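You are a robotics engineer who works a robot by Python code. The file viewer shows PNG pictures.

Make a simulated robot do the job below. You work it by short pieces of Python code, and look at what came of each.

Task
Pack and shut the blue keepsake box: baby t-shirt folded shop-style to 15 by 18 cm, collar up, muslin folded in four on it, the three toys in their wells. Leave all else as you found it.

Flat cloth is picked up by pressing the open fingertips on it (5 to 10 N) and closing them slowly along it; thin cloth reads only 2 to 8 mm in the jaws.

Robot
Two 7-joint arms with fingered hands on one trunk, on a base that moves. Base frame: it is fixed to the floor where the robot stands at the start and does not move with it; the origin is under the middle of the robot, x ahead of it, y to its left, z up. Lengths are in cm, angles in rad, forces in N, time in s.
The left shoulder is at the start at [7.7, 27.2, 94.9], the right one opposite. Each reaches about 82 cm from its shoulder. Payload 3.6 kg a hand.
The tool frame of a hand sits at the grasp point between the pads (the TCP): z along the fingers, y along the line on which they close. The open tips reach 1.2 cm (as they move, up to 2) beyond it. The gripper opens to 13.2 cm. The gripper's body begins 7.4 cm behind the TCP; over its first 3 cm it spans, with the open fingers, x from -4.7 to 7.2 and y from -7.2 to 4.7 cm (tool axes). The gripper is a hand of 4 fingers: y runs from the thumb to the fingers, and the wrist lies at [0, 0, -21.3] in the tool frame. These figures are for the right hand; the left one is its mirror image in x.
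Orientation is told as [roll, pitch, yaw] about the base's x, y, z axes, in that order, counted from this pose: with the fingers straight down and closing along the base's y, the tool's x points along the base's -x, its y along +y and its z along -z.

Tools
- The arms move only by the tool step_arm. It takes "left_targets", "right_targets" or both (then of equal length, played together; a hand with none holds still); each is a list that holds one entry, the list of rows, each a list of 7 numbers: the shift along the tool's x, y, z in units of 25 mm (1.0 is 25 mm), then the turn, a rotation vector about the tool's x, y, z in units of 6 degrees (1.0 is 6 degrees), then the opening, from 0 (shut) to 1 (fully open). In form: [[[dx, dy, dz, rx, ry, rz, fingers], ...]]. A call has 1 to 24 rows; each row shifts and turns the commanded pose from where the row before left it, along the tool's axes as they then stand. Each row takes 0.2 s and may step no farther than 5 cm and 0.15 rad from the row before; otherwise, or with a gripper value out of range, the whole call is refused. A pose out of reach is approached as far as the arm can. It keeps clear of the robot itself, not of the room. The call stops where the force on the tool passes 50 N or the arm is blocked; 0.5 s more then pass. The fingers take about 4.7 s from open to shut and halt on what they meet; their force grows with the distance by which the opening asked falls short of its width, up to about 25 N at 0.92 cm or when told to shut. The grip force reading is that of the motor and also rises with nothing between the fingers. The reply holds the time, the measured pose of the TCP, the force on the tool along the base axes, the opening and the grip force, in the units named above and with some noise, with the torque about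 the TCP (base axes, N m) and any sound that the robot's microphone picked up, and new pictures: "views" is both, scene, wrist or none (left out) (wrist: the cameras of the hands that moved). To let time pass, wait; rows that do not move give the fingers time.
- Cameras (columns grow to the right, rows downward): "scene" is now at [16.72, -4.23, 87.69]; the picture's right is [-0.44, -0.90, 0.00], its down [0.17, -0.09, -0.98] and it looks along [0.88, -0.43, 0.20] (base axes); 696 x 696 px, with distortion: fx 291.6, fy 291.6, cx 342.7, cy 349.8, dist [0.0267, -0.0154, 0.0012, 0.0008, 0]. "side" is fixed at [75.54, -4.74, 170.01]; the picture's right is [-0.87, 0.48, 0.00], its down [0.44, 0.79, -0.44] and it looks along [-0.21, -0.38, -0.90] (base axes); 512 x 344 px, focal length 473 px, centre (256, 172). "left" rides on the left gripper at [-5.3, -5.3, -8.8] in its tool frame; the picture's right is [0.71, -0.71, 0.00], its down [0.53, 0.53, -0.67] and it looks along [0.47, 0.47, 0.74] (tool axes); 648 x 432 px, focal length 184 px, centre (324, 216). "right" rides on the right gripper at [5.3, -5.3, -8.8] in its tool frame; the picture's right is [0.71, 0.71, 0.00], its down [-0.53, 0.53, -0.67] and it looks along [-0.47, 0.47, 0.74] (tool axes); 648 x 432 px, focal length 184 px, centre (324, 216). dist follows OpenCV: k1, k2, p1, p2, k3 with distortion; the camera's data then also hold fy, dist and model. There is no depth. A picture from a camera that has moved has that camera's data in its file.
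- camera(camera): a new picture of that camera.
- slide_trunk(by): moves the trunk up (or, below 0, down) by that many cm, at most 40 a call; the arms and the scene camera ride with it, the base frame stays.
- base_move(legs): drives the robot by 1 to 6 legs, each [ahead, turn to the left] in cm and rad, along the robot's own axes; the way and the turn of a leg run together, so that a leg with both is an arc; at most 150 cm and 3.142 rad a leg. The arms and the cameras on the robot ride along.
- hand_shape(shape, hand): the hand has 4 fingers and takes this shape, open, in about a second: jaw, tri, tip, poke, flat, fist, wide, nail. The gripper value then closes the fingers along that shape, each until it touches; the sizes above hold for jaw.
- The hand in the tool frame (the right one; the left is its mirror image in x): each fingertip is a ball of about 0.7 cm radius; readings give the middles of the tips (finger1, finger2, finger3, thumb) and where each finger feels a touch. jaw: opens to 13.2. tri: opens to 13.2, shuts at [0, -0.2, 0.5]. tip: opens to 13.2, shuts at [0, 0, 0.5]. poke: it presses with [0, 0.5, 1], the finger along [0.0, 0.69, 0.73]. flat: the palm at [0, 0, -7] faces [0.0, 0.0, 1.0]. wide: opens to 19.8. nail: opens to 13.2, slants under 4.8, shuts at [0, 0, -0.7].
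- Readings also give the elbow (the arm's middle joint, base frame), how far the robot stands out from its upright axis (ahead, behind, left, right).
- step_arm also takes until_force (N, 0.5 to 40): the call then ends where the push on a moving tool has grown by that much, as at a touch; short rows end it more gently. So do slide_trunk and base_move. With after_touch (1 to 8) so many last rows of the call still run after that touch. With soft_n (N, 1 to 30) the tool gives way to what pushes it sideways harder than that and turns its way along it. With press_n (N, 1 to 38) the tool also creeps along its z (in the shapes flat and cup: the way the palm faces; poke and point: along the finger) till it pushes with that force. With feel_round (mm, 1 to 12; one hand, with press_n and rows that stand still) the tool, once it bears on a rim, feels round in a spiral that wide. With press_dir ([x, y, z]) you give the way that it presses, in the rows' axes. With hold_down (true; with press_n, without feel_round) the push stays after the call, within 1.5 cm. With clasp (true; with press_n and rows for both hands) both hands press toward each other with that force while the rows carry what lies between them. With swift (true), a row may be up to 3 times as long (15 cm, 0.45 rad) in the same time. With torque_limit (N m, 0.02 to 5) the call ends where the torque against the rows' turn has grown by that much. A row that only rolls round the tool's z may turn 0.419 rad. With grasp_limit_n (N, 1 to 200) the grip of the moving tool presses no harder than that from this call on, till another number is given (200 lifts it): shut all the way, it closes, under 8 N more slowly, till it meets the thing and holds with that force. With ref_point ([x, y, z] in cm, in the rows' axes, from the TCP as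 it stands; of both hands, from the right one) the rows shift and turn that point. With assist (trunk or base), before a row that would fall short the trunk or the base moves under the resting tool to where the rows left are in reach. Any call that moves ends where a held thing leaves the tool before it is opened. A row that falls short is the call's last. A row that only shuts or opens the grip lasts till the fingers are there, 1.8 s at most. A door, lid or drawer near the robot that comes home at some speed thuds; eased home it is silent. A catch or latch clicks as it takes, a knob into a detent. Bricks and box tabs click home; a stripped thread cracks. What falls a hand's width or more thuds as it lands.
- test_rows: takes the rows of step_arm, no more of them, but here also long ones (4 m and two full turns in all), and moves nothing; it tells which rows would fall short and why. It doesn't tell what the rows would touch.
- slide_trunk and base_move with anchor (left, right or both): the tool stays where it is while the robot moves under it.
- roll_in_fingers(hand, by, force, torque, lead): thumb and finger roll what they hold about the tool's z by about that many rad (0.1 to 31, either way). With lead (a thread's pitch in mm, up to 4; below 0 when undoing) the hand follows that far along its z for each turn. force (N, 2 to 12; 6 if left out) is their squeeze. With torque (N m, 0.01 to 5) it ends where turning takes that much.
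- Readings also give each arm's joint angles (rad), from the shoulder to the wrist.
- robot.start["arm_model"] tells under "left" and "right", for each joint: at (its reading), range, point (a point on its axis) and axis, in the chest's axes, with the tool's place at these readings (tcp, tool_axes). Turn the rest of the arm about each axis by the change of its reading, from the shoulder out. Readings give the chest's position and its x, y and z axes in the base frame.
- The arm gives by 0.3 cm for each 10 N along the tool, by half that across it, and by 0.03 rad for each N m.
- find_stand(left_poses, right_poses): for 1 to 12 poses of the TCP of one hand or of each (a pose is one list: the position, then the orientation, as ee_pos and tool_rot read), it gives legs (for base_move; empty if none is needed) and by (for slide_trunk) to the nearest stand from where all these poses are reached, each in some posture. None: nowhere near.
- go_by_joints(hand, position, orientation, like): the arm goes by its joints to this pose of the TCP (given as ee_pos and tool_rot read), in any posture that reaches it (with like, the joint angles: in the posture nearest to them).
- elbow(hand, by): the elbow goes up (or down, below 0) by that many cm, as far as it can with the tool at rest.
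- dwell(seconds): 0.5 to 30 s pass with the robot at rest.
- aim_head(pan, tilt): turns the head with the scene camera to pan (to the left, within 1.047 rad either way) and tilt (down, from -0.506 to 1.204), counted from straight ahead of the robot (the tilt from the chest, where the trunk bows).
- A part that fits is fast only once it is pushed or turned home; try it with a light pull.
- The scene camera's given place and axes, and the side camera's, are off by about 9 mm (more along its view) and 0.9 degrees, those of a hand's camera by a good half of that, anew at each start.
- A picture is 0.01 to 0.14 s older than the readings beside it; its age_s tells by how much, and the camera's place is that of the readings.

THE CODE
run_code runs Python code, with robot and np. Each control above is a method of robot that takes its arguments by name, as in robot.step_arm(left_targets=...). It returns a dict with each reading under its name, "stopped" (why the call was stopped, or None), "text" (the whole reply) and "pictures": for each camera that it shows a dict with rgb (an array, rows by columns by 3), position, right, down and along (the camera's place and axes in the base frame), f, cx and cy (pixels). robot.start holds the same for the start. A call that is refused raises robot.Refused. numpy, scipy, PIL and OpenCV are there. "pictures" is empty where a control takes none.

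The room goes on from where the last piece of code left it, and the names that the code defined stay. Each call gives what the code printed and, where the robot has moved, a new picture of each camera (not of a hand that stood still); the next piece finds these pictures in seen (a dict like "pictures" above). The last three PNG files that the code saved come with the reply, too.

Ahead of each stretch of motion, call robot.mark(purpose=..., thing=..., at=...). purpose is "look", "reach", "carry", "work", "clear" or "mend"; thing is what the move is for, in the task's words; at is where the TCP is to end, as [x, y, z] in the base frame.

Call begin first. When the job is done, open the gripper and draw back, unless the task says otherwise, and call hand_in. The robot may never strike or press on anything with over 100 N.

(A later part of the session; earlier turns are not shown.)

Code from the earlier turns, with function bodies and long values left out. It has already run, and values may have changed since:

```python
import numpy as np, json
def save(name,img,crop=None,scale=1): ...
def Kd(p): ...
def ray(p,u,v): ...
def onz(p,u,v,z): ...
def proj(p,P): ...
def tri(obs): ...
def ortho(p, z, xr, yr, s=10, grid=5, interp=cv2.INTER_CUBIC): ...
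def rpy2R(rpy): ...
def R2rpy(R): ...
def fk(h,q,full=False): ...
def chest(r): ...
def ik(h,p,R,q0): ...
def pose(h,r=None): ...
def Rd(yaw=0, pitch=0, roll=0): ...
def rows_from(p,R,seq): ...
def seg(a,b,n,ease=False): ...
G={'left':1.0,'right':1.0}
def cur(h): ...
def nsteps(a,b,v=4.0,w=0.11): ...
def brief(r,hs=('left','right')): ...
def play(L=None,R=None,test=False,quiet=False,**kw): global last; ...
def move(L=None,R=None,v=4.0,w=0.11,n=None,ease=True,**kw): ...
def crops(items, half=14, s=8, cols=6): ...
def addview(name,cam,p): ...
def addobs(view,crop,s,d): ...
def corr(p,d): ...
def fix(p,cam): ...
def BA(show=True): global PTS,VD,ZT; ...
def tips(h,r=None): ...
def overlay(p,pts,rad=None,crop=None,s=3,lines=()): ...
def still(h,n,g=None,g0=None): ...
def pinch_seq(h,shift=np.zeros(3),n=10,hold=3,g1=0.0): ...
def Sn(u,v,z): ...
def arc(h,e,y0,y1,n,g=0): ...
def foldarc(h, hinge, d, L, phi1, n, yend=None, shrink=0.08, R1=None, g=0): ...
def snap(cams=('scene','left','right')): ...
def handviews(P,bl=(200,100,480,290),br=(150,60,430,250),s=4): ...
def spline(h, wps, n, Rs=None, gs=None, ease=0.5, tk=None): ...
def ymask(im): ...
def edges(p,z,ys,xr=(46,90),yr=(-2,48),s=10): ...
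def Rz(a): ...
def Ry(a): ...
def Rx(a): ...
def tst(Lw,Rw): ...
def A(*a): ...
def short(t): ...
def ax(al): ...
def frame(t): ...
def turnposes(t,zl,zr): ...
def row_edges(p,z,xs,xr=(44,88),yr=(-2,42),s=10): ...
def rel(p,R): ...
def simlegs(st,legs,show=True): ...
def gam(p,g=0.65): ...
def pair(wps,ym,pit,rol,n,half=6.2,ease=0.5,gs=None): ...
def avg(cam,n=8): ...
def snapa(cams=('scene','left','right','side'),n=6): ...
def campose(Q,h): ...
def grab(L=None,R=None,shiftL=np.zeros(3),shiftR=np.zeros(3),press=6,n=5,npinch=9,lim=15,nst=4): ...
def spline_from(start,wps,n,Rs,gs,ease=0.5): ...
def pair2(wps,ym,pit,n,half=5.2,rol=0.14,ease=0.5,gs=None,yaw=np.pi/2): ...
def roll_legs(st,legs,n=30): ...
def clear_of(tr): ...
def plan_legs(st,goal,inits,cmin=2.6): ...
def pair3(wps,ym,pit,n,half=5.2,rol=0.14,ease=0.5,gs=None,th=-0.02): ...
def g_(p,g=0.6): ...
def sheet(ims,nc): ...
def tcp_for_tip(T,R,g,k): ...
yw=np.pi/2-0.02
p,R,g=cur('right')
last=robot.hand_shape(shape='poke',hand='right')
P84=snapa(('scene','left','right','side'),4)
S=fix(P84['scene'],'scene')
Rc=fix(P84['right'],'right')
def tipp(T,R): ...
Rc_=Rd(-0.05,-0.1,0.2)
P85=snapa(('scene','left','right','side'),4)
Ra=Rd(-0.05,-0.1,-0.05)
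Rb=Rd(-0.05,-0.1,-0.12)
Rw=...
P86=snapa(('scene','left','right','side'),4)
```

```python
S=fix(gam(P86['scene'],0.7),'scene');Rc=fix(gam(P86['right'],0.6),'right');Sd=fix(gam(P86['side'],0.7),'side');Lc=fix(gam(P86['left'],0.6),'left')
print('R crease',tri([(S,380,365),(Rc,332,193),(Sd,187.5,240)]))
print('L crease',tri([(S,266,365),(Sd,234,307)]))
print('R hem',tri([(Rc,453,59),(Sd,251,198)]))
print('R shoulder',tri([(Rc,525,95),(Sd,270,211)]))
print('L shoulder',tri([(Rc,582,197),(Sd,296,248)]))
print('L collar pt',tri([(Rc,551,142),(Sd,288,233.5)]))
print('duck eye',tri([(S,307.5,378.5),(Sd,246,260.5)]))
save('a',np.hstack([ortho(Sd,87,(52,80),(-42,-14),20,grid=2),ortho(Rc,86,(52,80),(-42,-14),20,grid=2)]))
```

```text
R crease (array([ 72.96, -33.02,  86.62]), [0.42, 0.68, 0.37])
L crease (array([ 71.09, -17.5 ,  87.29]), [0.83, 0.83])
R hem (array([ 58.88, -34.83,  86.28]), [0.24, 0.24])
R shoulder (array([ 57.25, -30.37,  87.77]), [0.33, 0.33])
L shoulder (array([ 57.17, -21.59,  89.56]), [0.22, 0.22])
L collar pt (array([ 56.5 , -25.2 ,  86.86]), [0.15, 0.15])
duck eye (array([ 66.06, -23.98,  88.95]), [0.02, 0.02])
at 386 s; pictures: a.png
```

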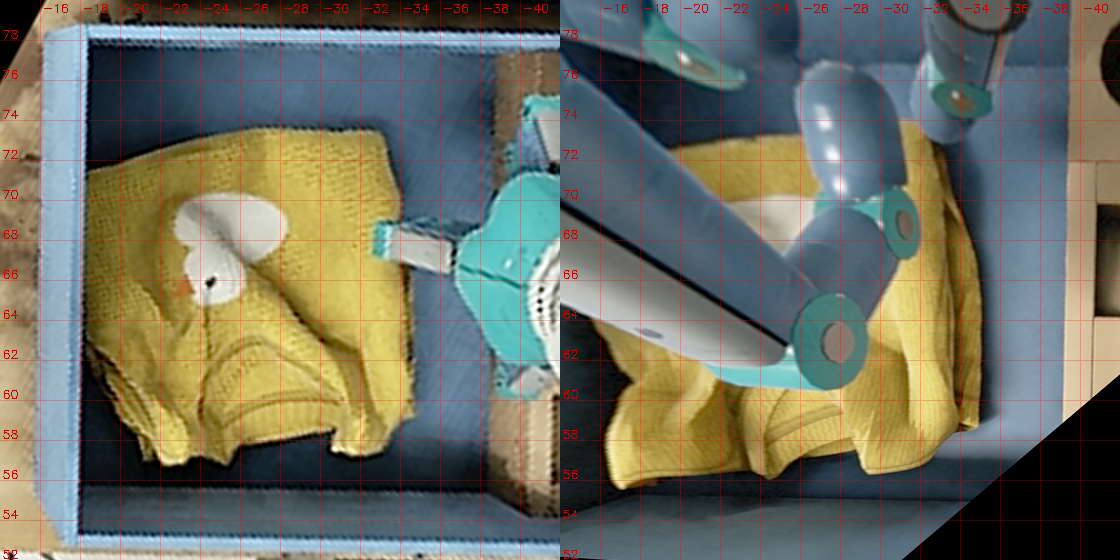

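```python
Ra=Rd(-0.05,-0.03,-0.14);Rb=Rd(-0.05,0.0,-0.12);Rc_=Rd(-0.05,0.0,0.22)
robot.mark(purpose='work',thing='baby t-shirt',at=[65,-31.2,86.7])
Rw=spline('right',[tipp((65.6,-35.9,90),Ra),tipp((65.0,-36.1,86.5),Rb),tipp((65.0,-35.3,86.25),Rd(-0.05,0,-0.04)),tipp((65.0,-33.3,86.3),Rd(-0.05,0,0.12)),tipp((65.0,-31.0,86.4),Rc_)],16,Rs=[Ra,Rb,Rd(-0.05,0,-0.04),Rd(-0.05,0,0.12),Rc_],gs=[1]*5)
print(short(tst(None,Rw)))
play(None,Rw,until_force=4)
P87=snapa(('scene','right','side'),4)
save('a',P87['side'],(100,100,360,344),4)
save('b',g_(P87['scene'],0.7),(230,250,480,450),4)
save('c',g_(P87['right'],0.6),None,1.6)
```

```text
every row is in reach
t 391.7 stopped None base [19.87, -31.7, -0.03] chest [19.96, -31.73, 122.1]
  right [65.01, -31.14, 86.95] [0.216, 0.014, -0.047] F [-0.1, -0.4, -0.6] w 0.0 gf 0.0 q [1.225, 0.314, -1.319, 1.325, -1.799, 1.223, 2.81]
  > right joints allow a turn about the tool's z of: [0.175, -5.76]
  > stops so far: 1
at 392 s; pictures: scene, right, side, a.png, b.png, c.png
```

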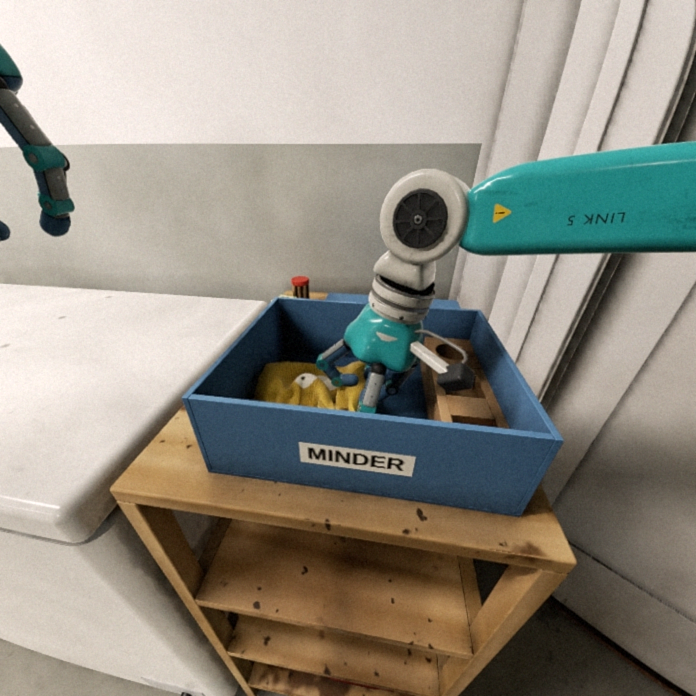

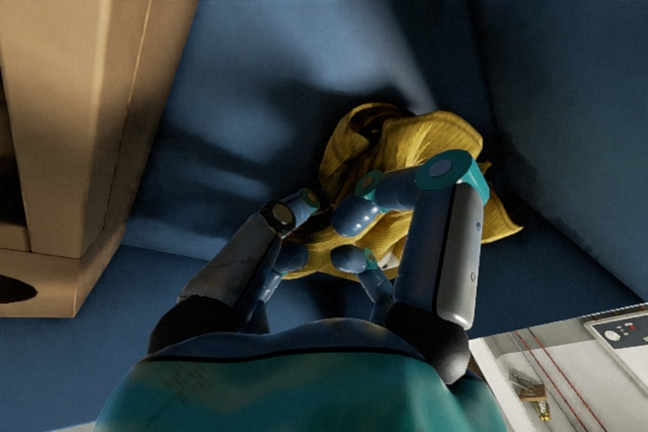

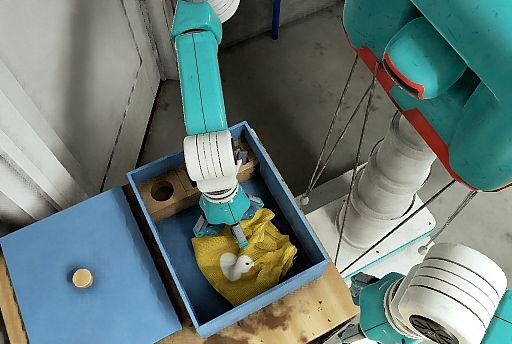

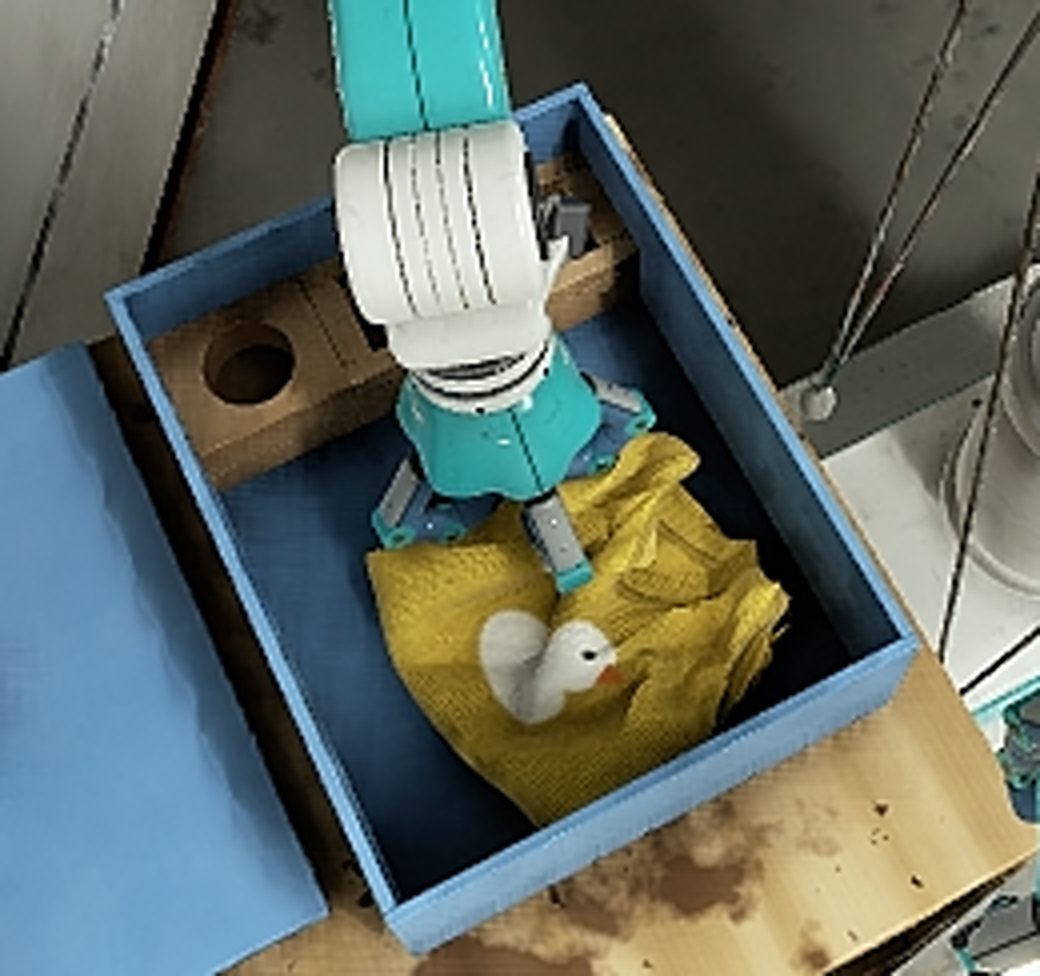

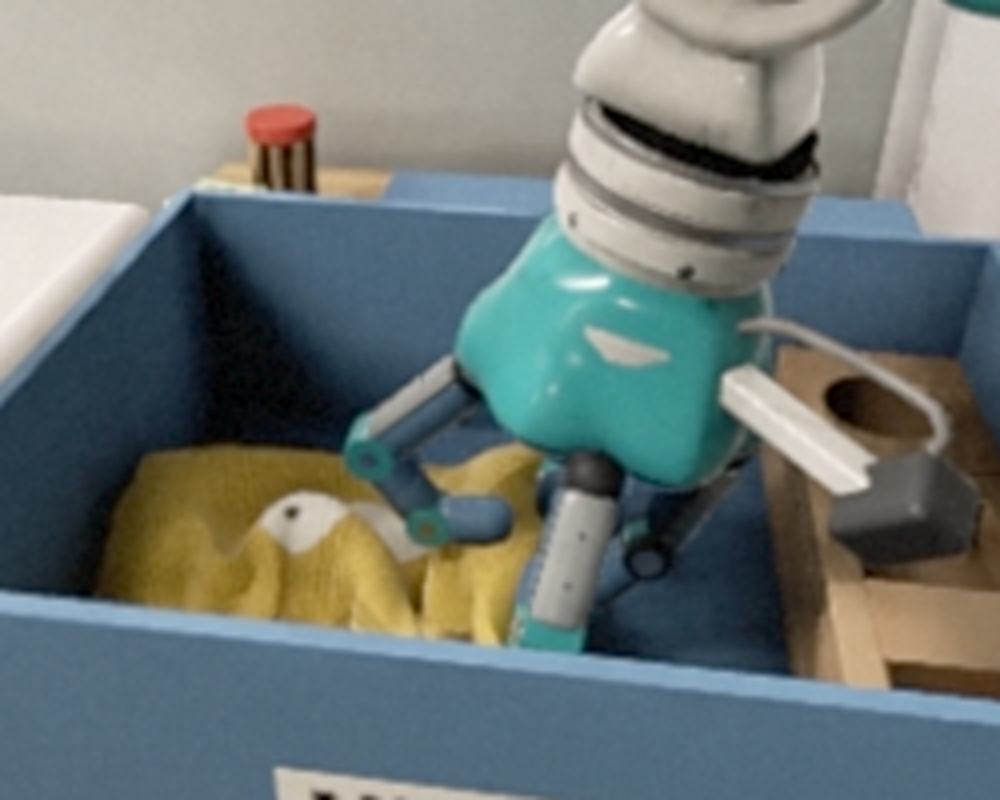

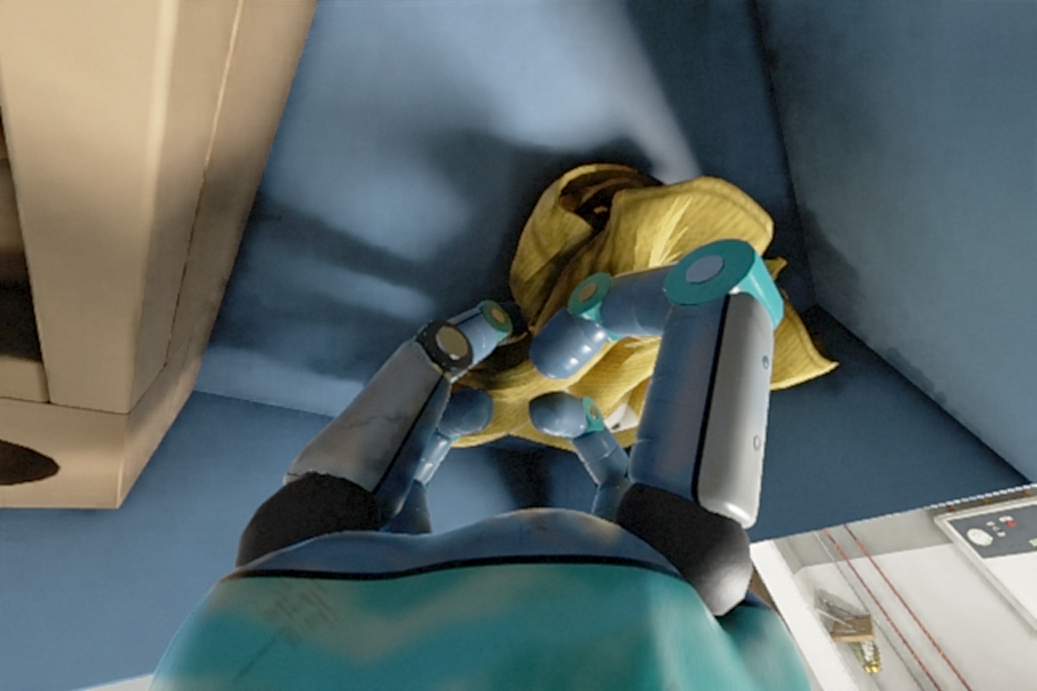

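```python
Ra=Rd(-0.05,0,0.02);Rb=Rd(-0.05,0,-0.05)
robot.mark(purpose='clear',thing='baby t-shirt',at=[66,-35.5,96])
Rw=spline('right',[tipp((65.0,-34.2,86.9),Ra),tipp((65.2,-35.2,89.5),Rb),tipp((66.0,-35.5,96),Rb)],8,Rs=[Ra,Rb,Rd(0.2,0,0)],gs=[1,1,1])
play(None,Rw)
P88=snapa(('scene','left','right','side'),4)
save('a',P88['side'],(100,100,360,344),4)
save('b',g_(P88['scene'],0.7),(230,250,480,450),4)
S=fix(gam(P88['scene'],0.7),'scene');Rc=fix(gam(P88['right'],0.6),'right');Sd=fix(gam(P88['side'],0.7),'side')
save('c',np.hstack([ortho(Sd,87,(52,80),(-42,-14),20,grid=2),ortho(Rc,86,(52,80),(-42,-14),20,grid=2)]))
```

```text
t 393.8 stopped None base [19.87, -31.7, -0.03] chest [19.96, -31.73, 122.1]
  right [65.97, -35.52, 96.47] [0.0, -0.005, 0.201] F [0.1, -0.2, -0.7] w 0.0 gf 0.0 q [1.429, 0.398, -1.302, 1.414, -1.684, 1.504, 2.623]
  > right joints allow a turn about the tool's z of: [0.349, -5.585]
  > stops so far: 1
at 394 s; pictures: scene, right, side, a.png, b.png, c.png
```

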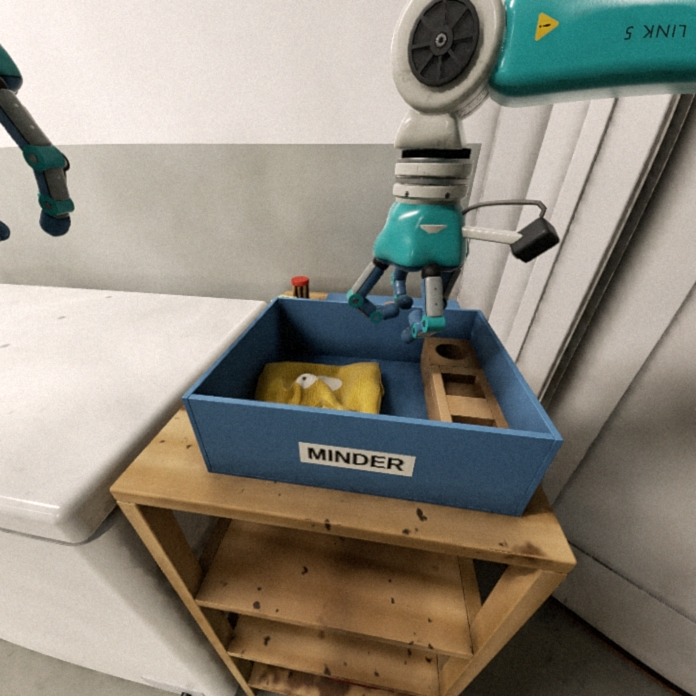

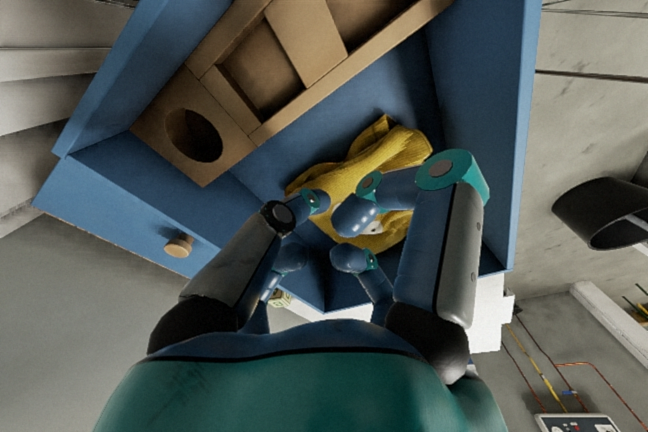

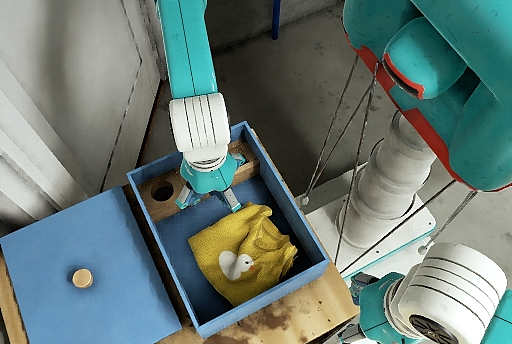

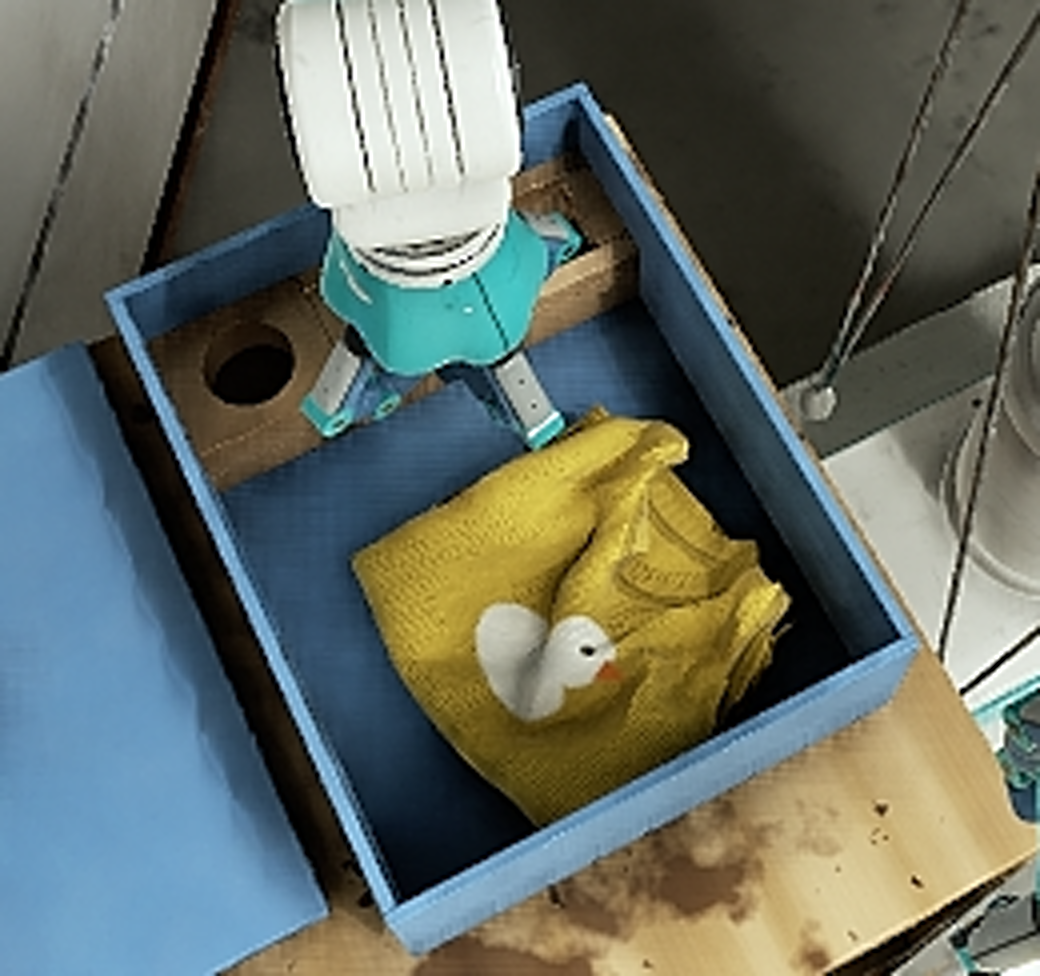

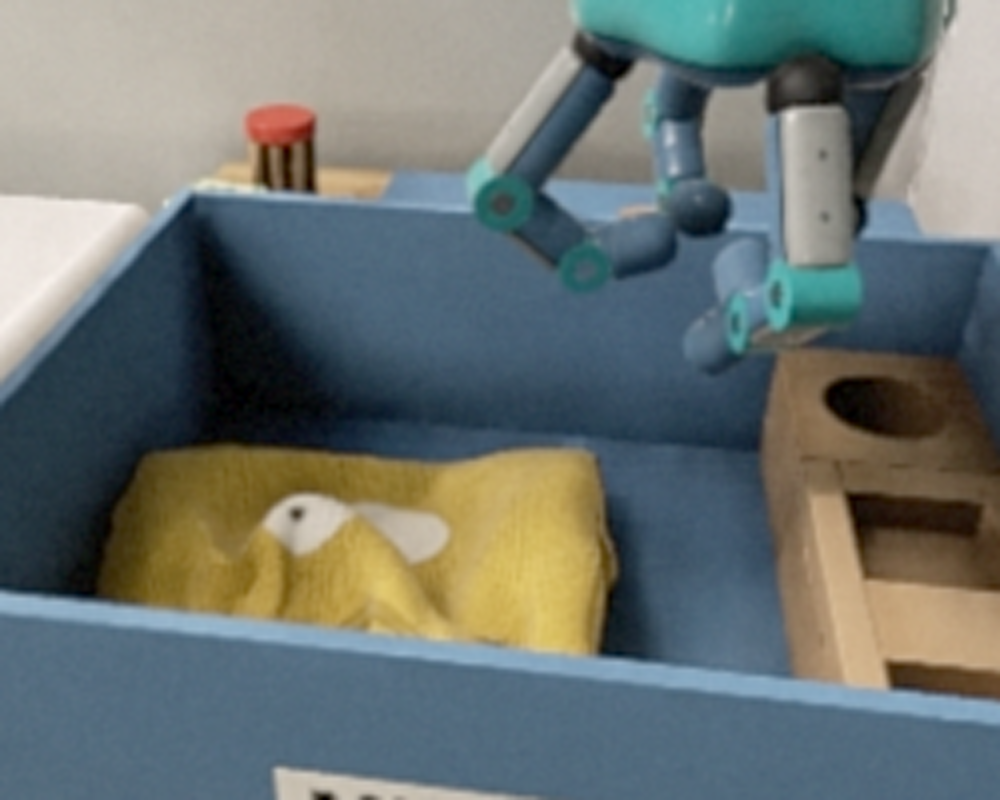

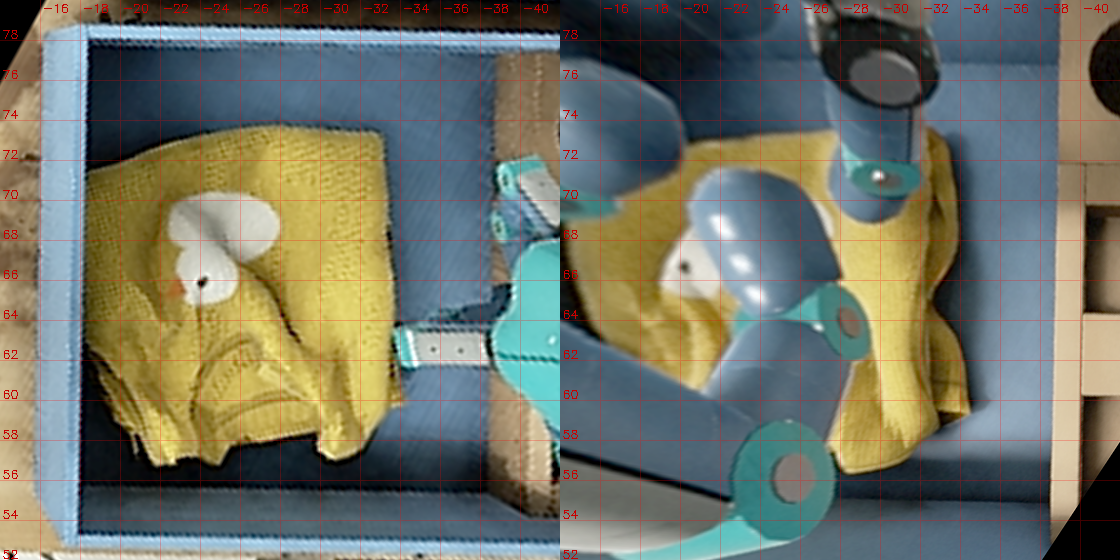

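```python
Rl=Rd(np.pi/4+0.05,-0.15,0)
robot.mark(purpose='reach',thing='baby t-shirt',at=[61.6,-26.2,88.4])
Lw=spline('left',[A(59.5,-14,105),A(61.4,-24.5,98.5),A(61.6,-26.2,91.0)],14,Rs=[Rd(1.2,-0.08,-0.08),Rd(np.pi/4+0.1,-0.14,-0.02),Rl],gs=[0.25,0.18,0.16])
Rw=spline('right',[A(65,-40,101),A(62,-47,106)],14,Rs=[Rd(0.7,0,0.08),Rd(np.pi/2,-0.05,0.12)],gs=[1,1],ease=0.2)
print(short(tst(Lw,Rw)))
play(Lw,Rw)
P89=snapa(('scene','left','right','side'),4)
save('a',g_(P89['left'],0.6),None,1.6)
save('b',g_(P89['right'],0.6),(150,0,450,260),3.5)
```

```text
every row is in reach
t 397.0 stopped None base [19.87, -31.7, -0.03] chest [19.96, -31.72, 122.1]
  left [61.64, -26.23, 90.95] [-0.11, -0.1, 0.843] F [-0.2, -0.1, -0.3] w 2.18 gf 0.0 q [1.262, 0.541, -1.367, 1.798, -1.977, 1.454, 0.817]
  right [62.04, -47.05, 105.96] [-0.047, -0.122, 1.581] F [-0.2, 0.2, -0.8] w 0.0 gf 0.1 q [1.395, 0.895, -1.122, 1.915, -1.529, 1.525, 1.262]
  > left joints allow a turn about the tool's z of: [3.84, -2.618]
  > right joints allow a turn about the tool's z of: [1.745, -4.189]
  > stops so far: 1
at 397 s; pictures: scene, right, left, side, a.png, b.png
```

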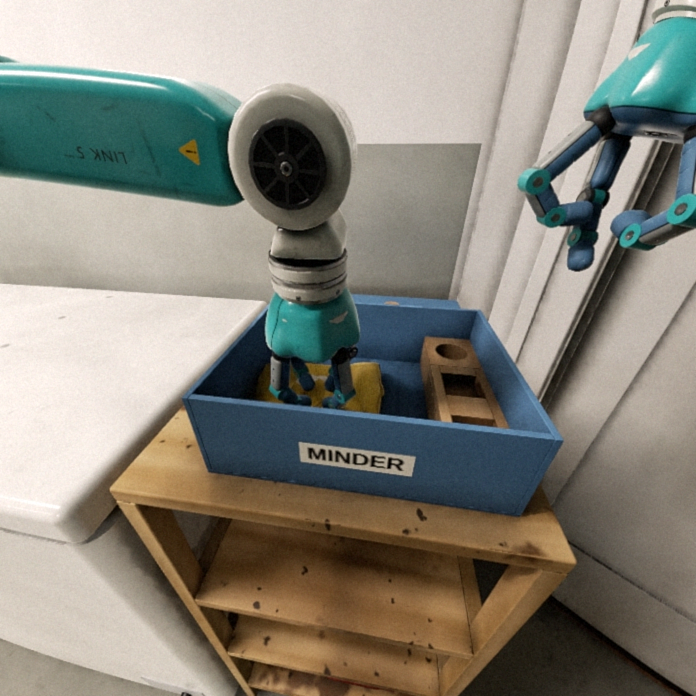

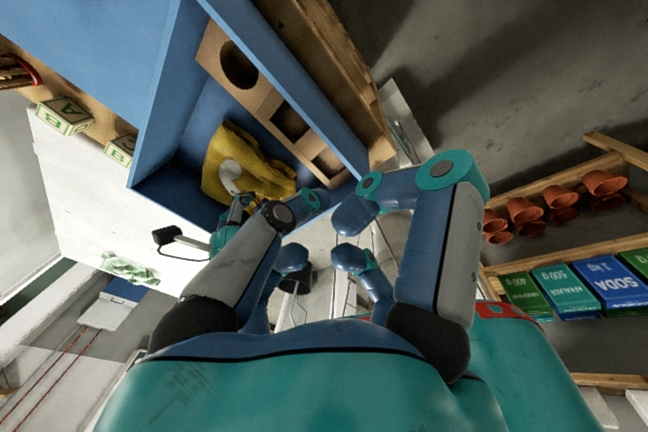

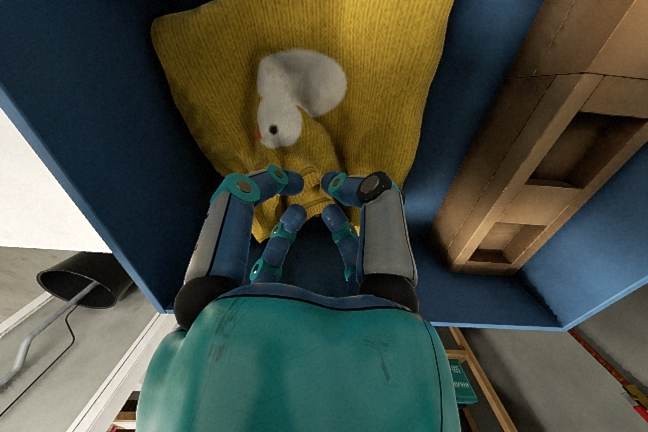

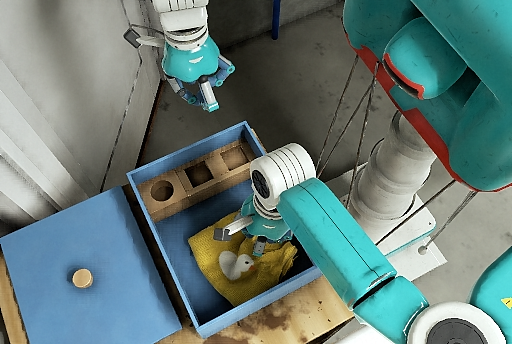

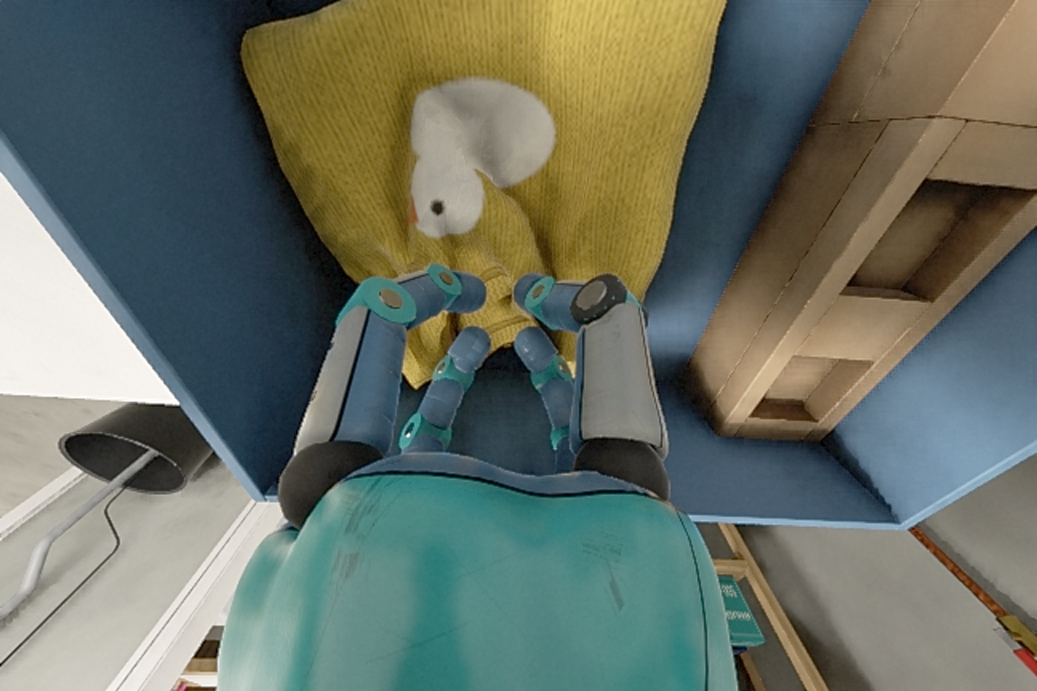

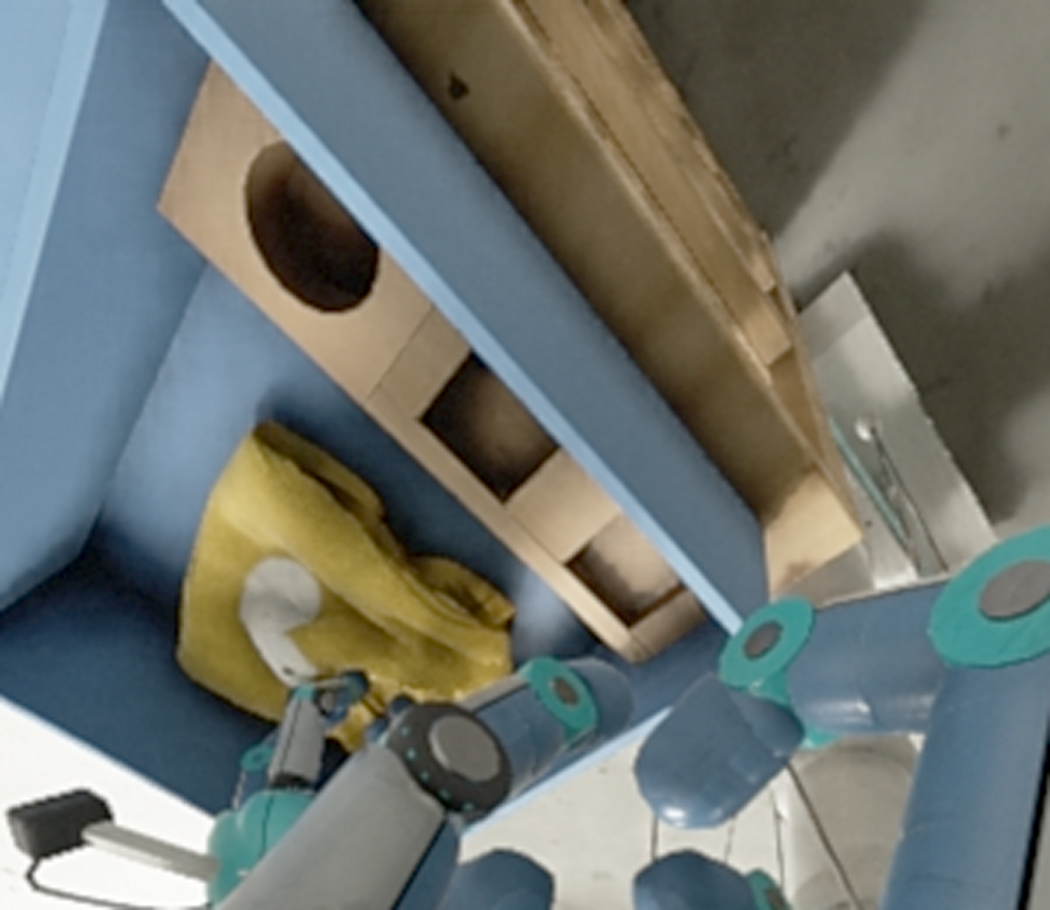

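```python
robot.mark(purpose='work',thing='baby t-shirt',at=[62,-26,88.4])
move(L=(A(61.2,-26.2,88.0),Rl,0.16),n=4,until_force=1.5)
p,R,g=cur('left')
Lw=[(p+A(0.9,0.2,0.35)*(k/14),R,0.16+(0.82-0.16)*k/14) for k in range(1,15)]
play(Lw+[Lw[-1]],None,until_force=5)
print(last['left_fingertips'])
P90=snapa(('scene','left','right','side'),4)
save('a',g_(P90['left'],0.6),None,1.6)
save('b',g_(P90['right'],0.6),(150,0,450,260),3.5)
save('c',P90['side'],(100,100,360,344),4)
```

```text
t 398.7 stopped None base [19.87, -31.7, -0.03] chest [19.96, -31.74, 122.1]
  left [61.21, -26.18, 88.0] [-0.11, -0.1, 0.843] F [-0.1, -0.1, -0.2] w 2.18 gf 0.1 q [1.216, 0.522, -1.403, 1.773, -2.033, 1.415, 0.82]
  > left joints allow a turn about the tool's z of: [4.014, -2.793]
  > stops so far: 1
t 405.6 stopped None base [19.87, -31.7, -0.03] chest [19.97, -31.74, 122.1]
  left [62.12, -25.96, 88.41] [-0.11, -0.1, 0.843] F [0.0, -0.2, -0.4] w 10.46 gf 0.1 q [1.225, 0.529, -1.395, 1.751, -2.018, 1.41, 0.792]
  > left joints allow a turn about the tool's z of: [3.84, -2.793]
  > stops so far: 1
[[-6.11, -0.03, 0.49], [0.02, 5.95, 0.49], [5.96, -0.03, 0.44], [-0.1, -6.11, 0.51]]
at 406 s; pictures: scene, left, side, a.png, b.png, c.png
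```

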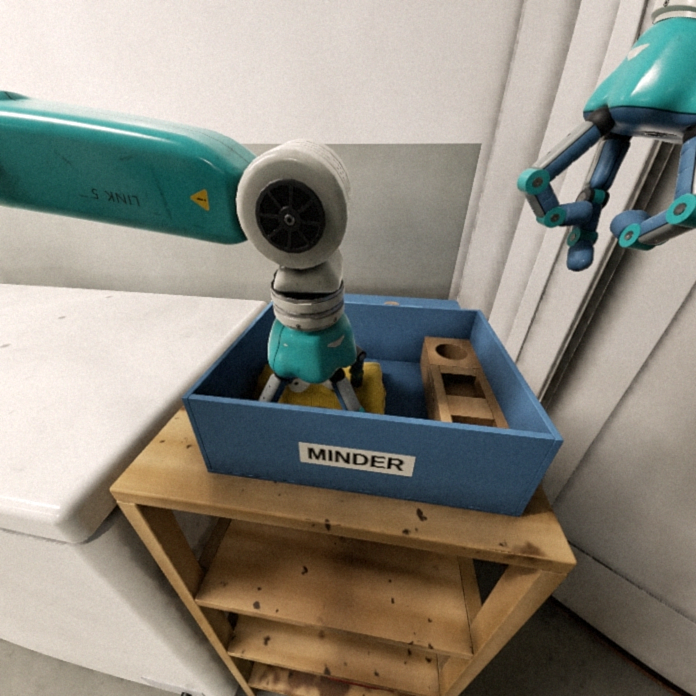

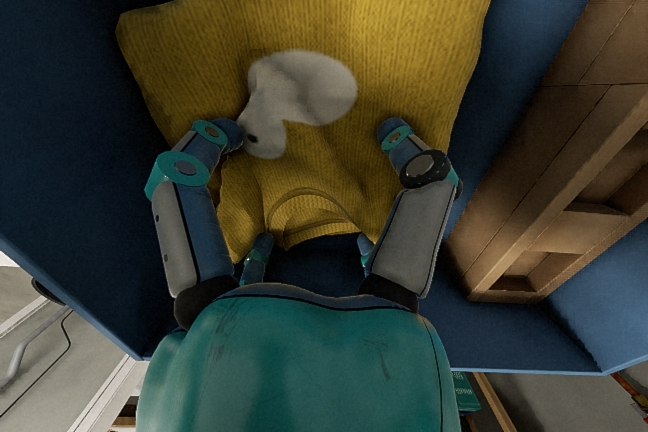

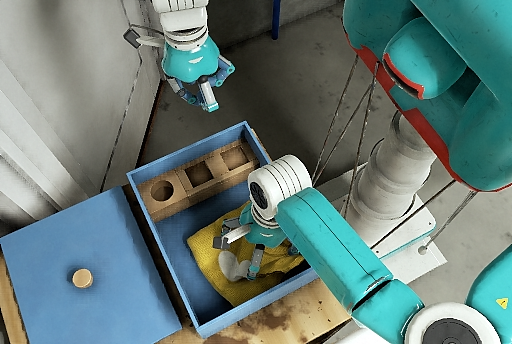

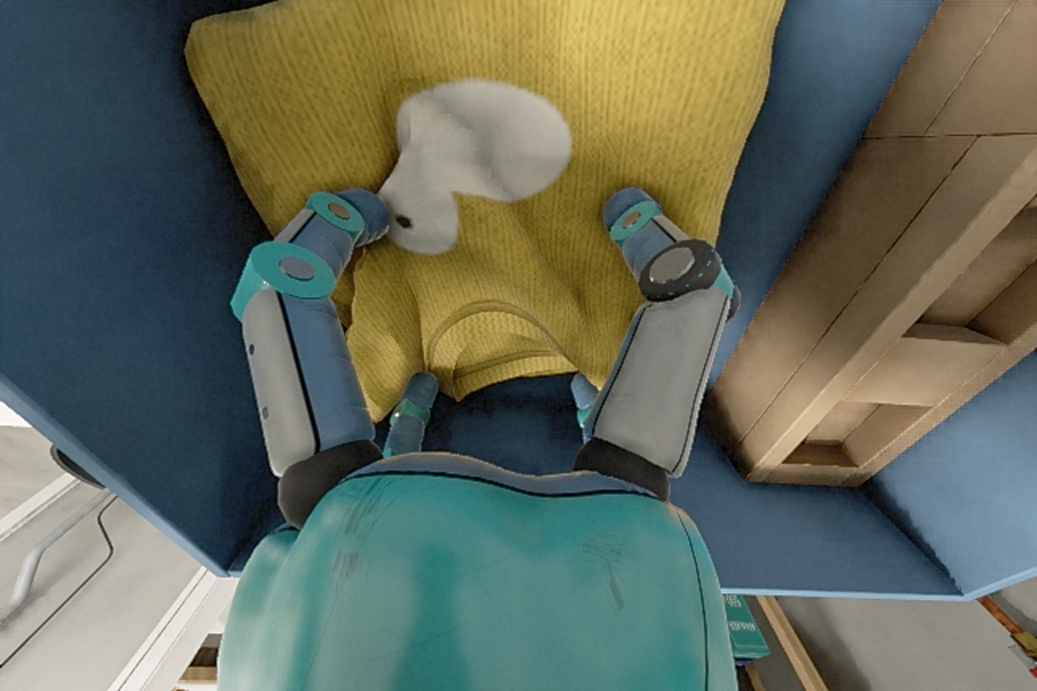

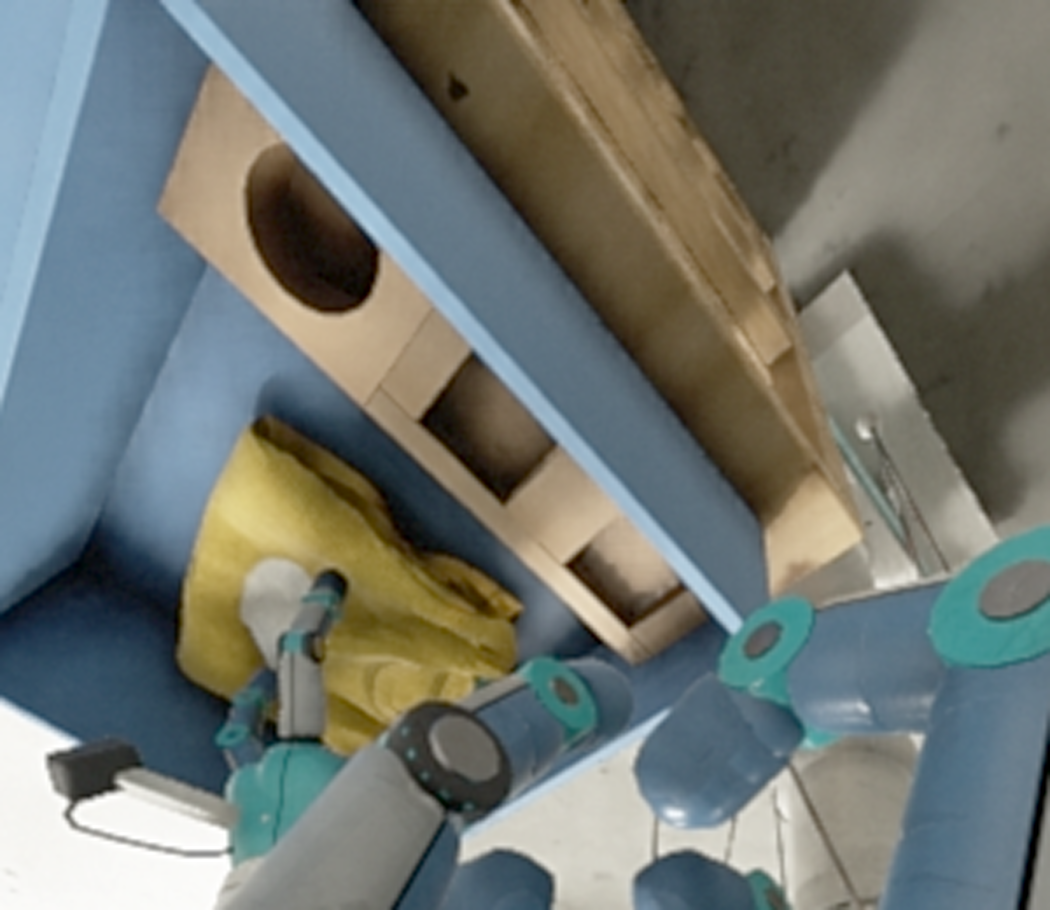

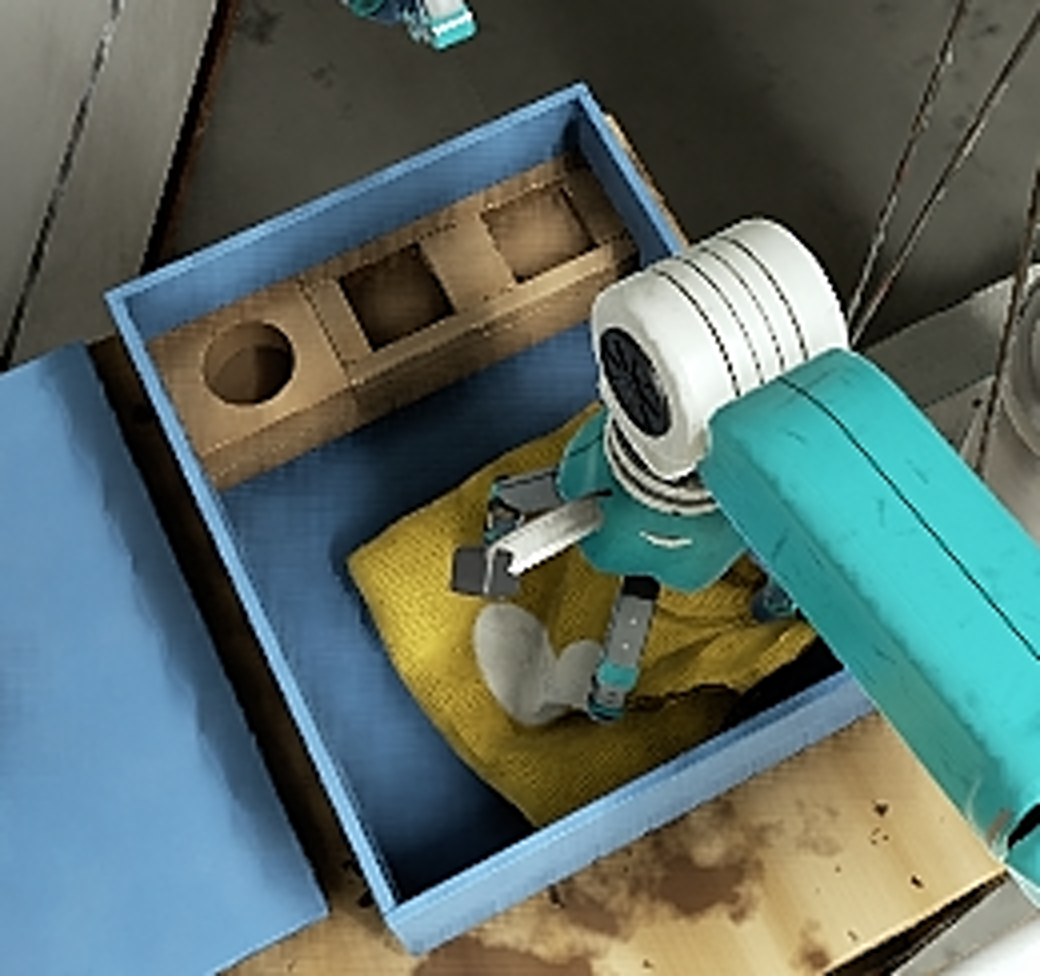

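```python
robot.mark(purpose='clear',thing='baby t-shirt',at=[58,-8,108])
p,R,g=cur('left')
Lw=spline('left',[p+A(0.2,0,4),A(62,-25,99),A(60,-17,105.5),A(57,-6,108)],13,Rs=[R,Rd(0.95,-0.12,-0.02),Rd(1.25,-0.08,-0.06),Rd(np.pi/2,-0.05,-0.1)],gs=[0.8,0.72,0.55,0.4])
play(Lw[:6],None)
P91a=snapa(('left',),4)
play(Lw[6:],None)
P91=snapa(('scene','left','right','side'),6)
save('a',P91['side'],(100,100,360,344),4)
save('b',g_(P91['scene'],0.7),(230,300,480,450),4)
Lc=fix(gam(P91a['left'],0.6),'left');Rc=fix(gam(P91['right'],0.6),'right');Sd=fix(gam(P91['side'],0.7),'side')
save('c',np.hstack([ortho(Sd,87,(52,80),(-40,-14),17,grid=2),ortho(Lc,87,(52,80),(-40,-14),17,grid=2),ortho(Rc,86,(52,80),(-40,-14),17,grid=2)]))
```

```text
t 407.3 stopped None base [19.87, -31.7, -0.03] chest [19.97, -31.75, 122.1]
  left [61.42, -22.69, 102.07] [-0.107, -0.019, 1.068] F [-0.3, -0.2, -0.3] w 8.58 gf 0.1 q [1.358, 0.728, -1.161, 1.941, -1.721, 1.595, 0.99]
  > left joints allow a turn about the tool's z of: [4.014, -2.094]
  > stops so far: 1
t 409.2 stopped None base [19.87, -31.7, -0.03] chest [19.97, -31.75, 121.84]
  left [57.03, -6.02, 108.03] [-0.056, 0.099, 1.56] F [-0.2, -0.2, -0.5] w 5.1 gf 0.0 q [1.208, 1.354, -0.925, 2.231, -1.408, 1.545, 1.18]
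  > left joints allow a turn about the tool's z of: [4.189, -1.745]
  > stops so far: 1
at 409 s; pictures: scene, left, side, a.png, b.png, c.png
```

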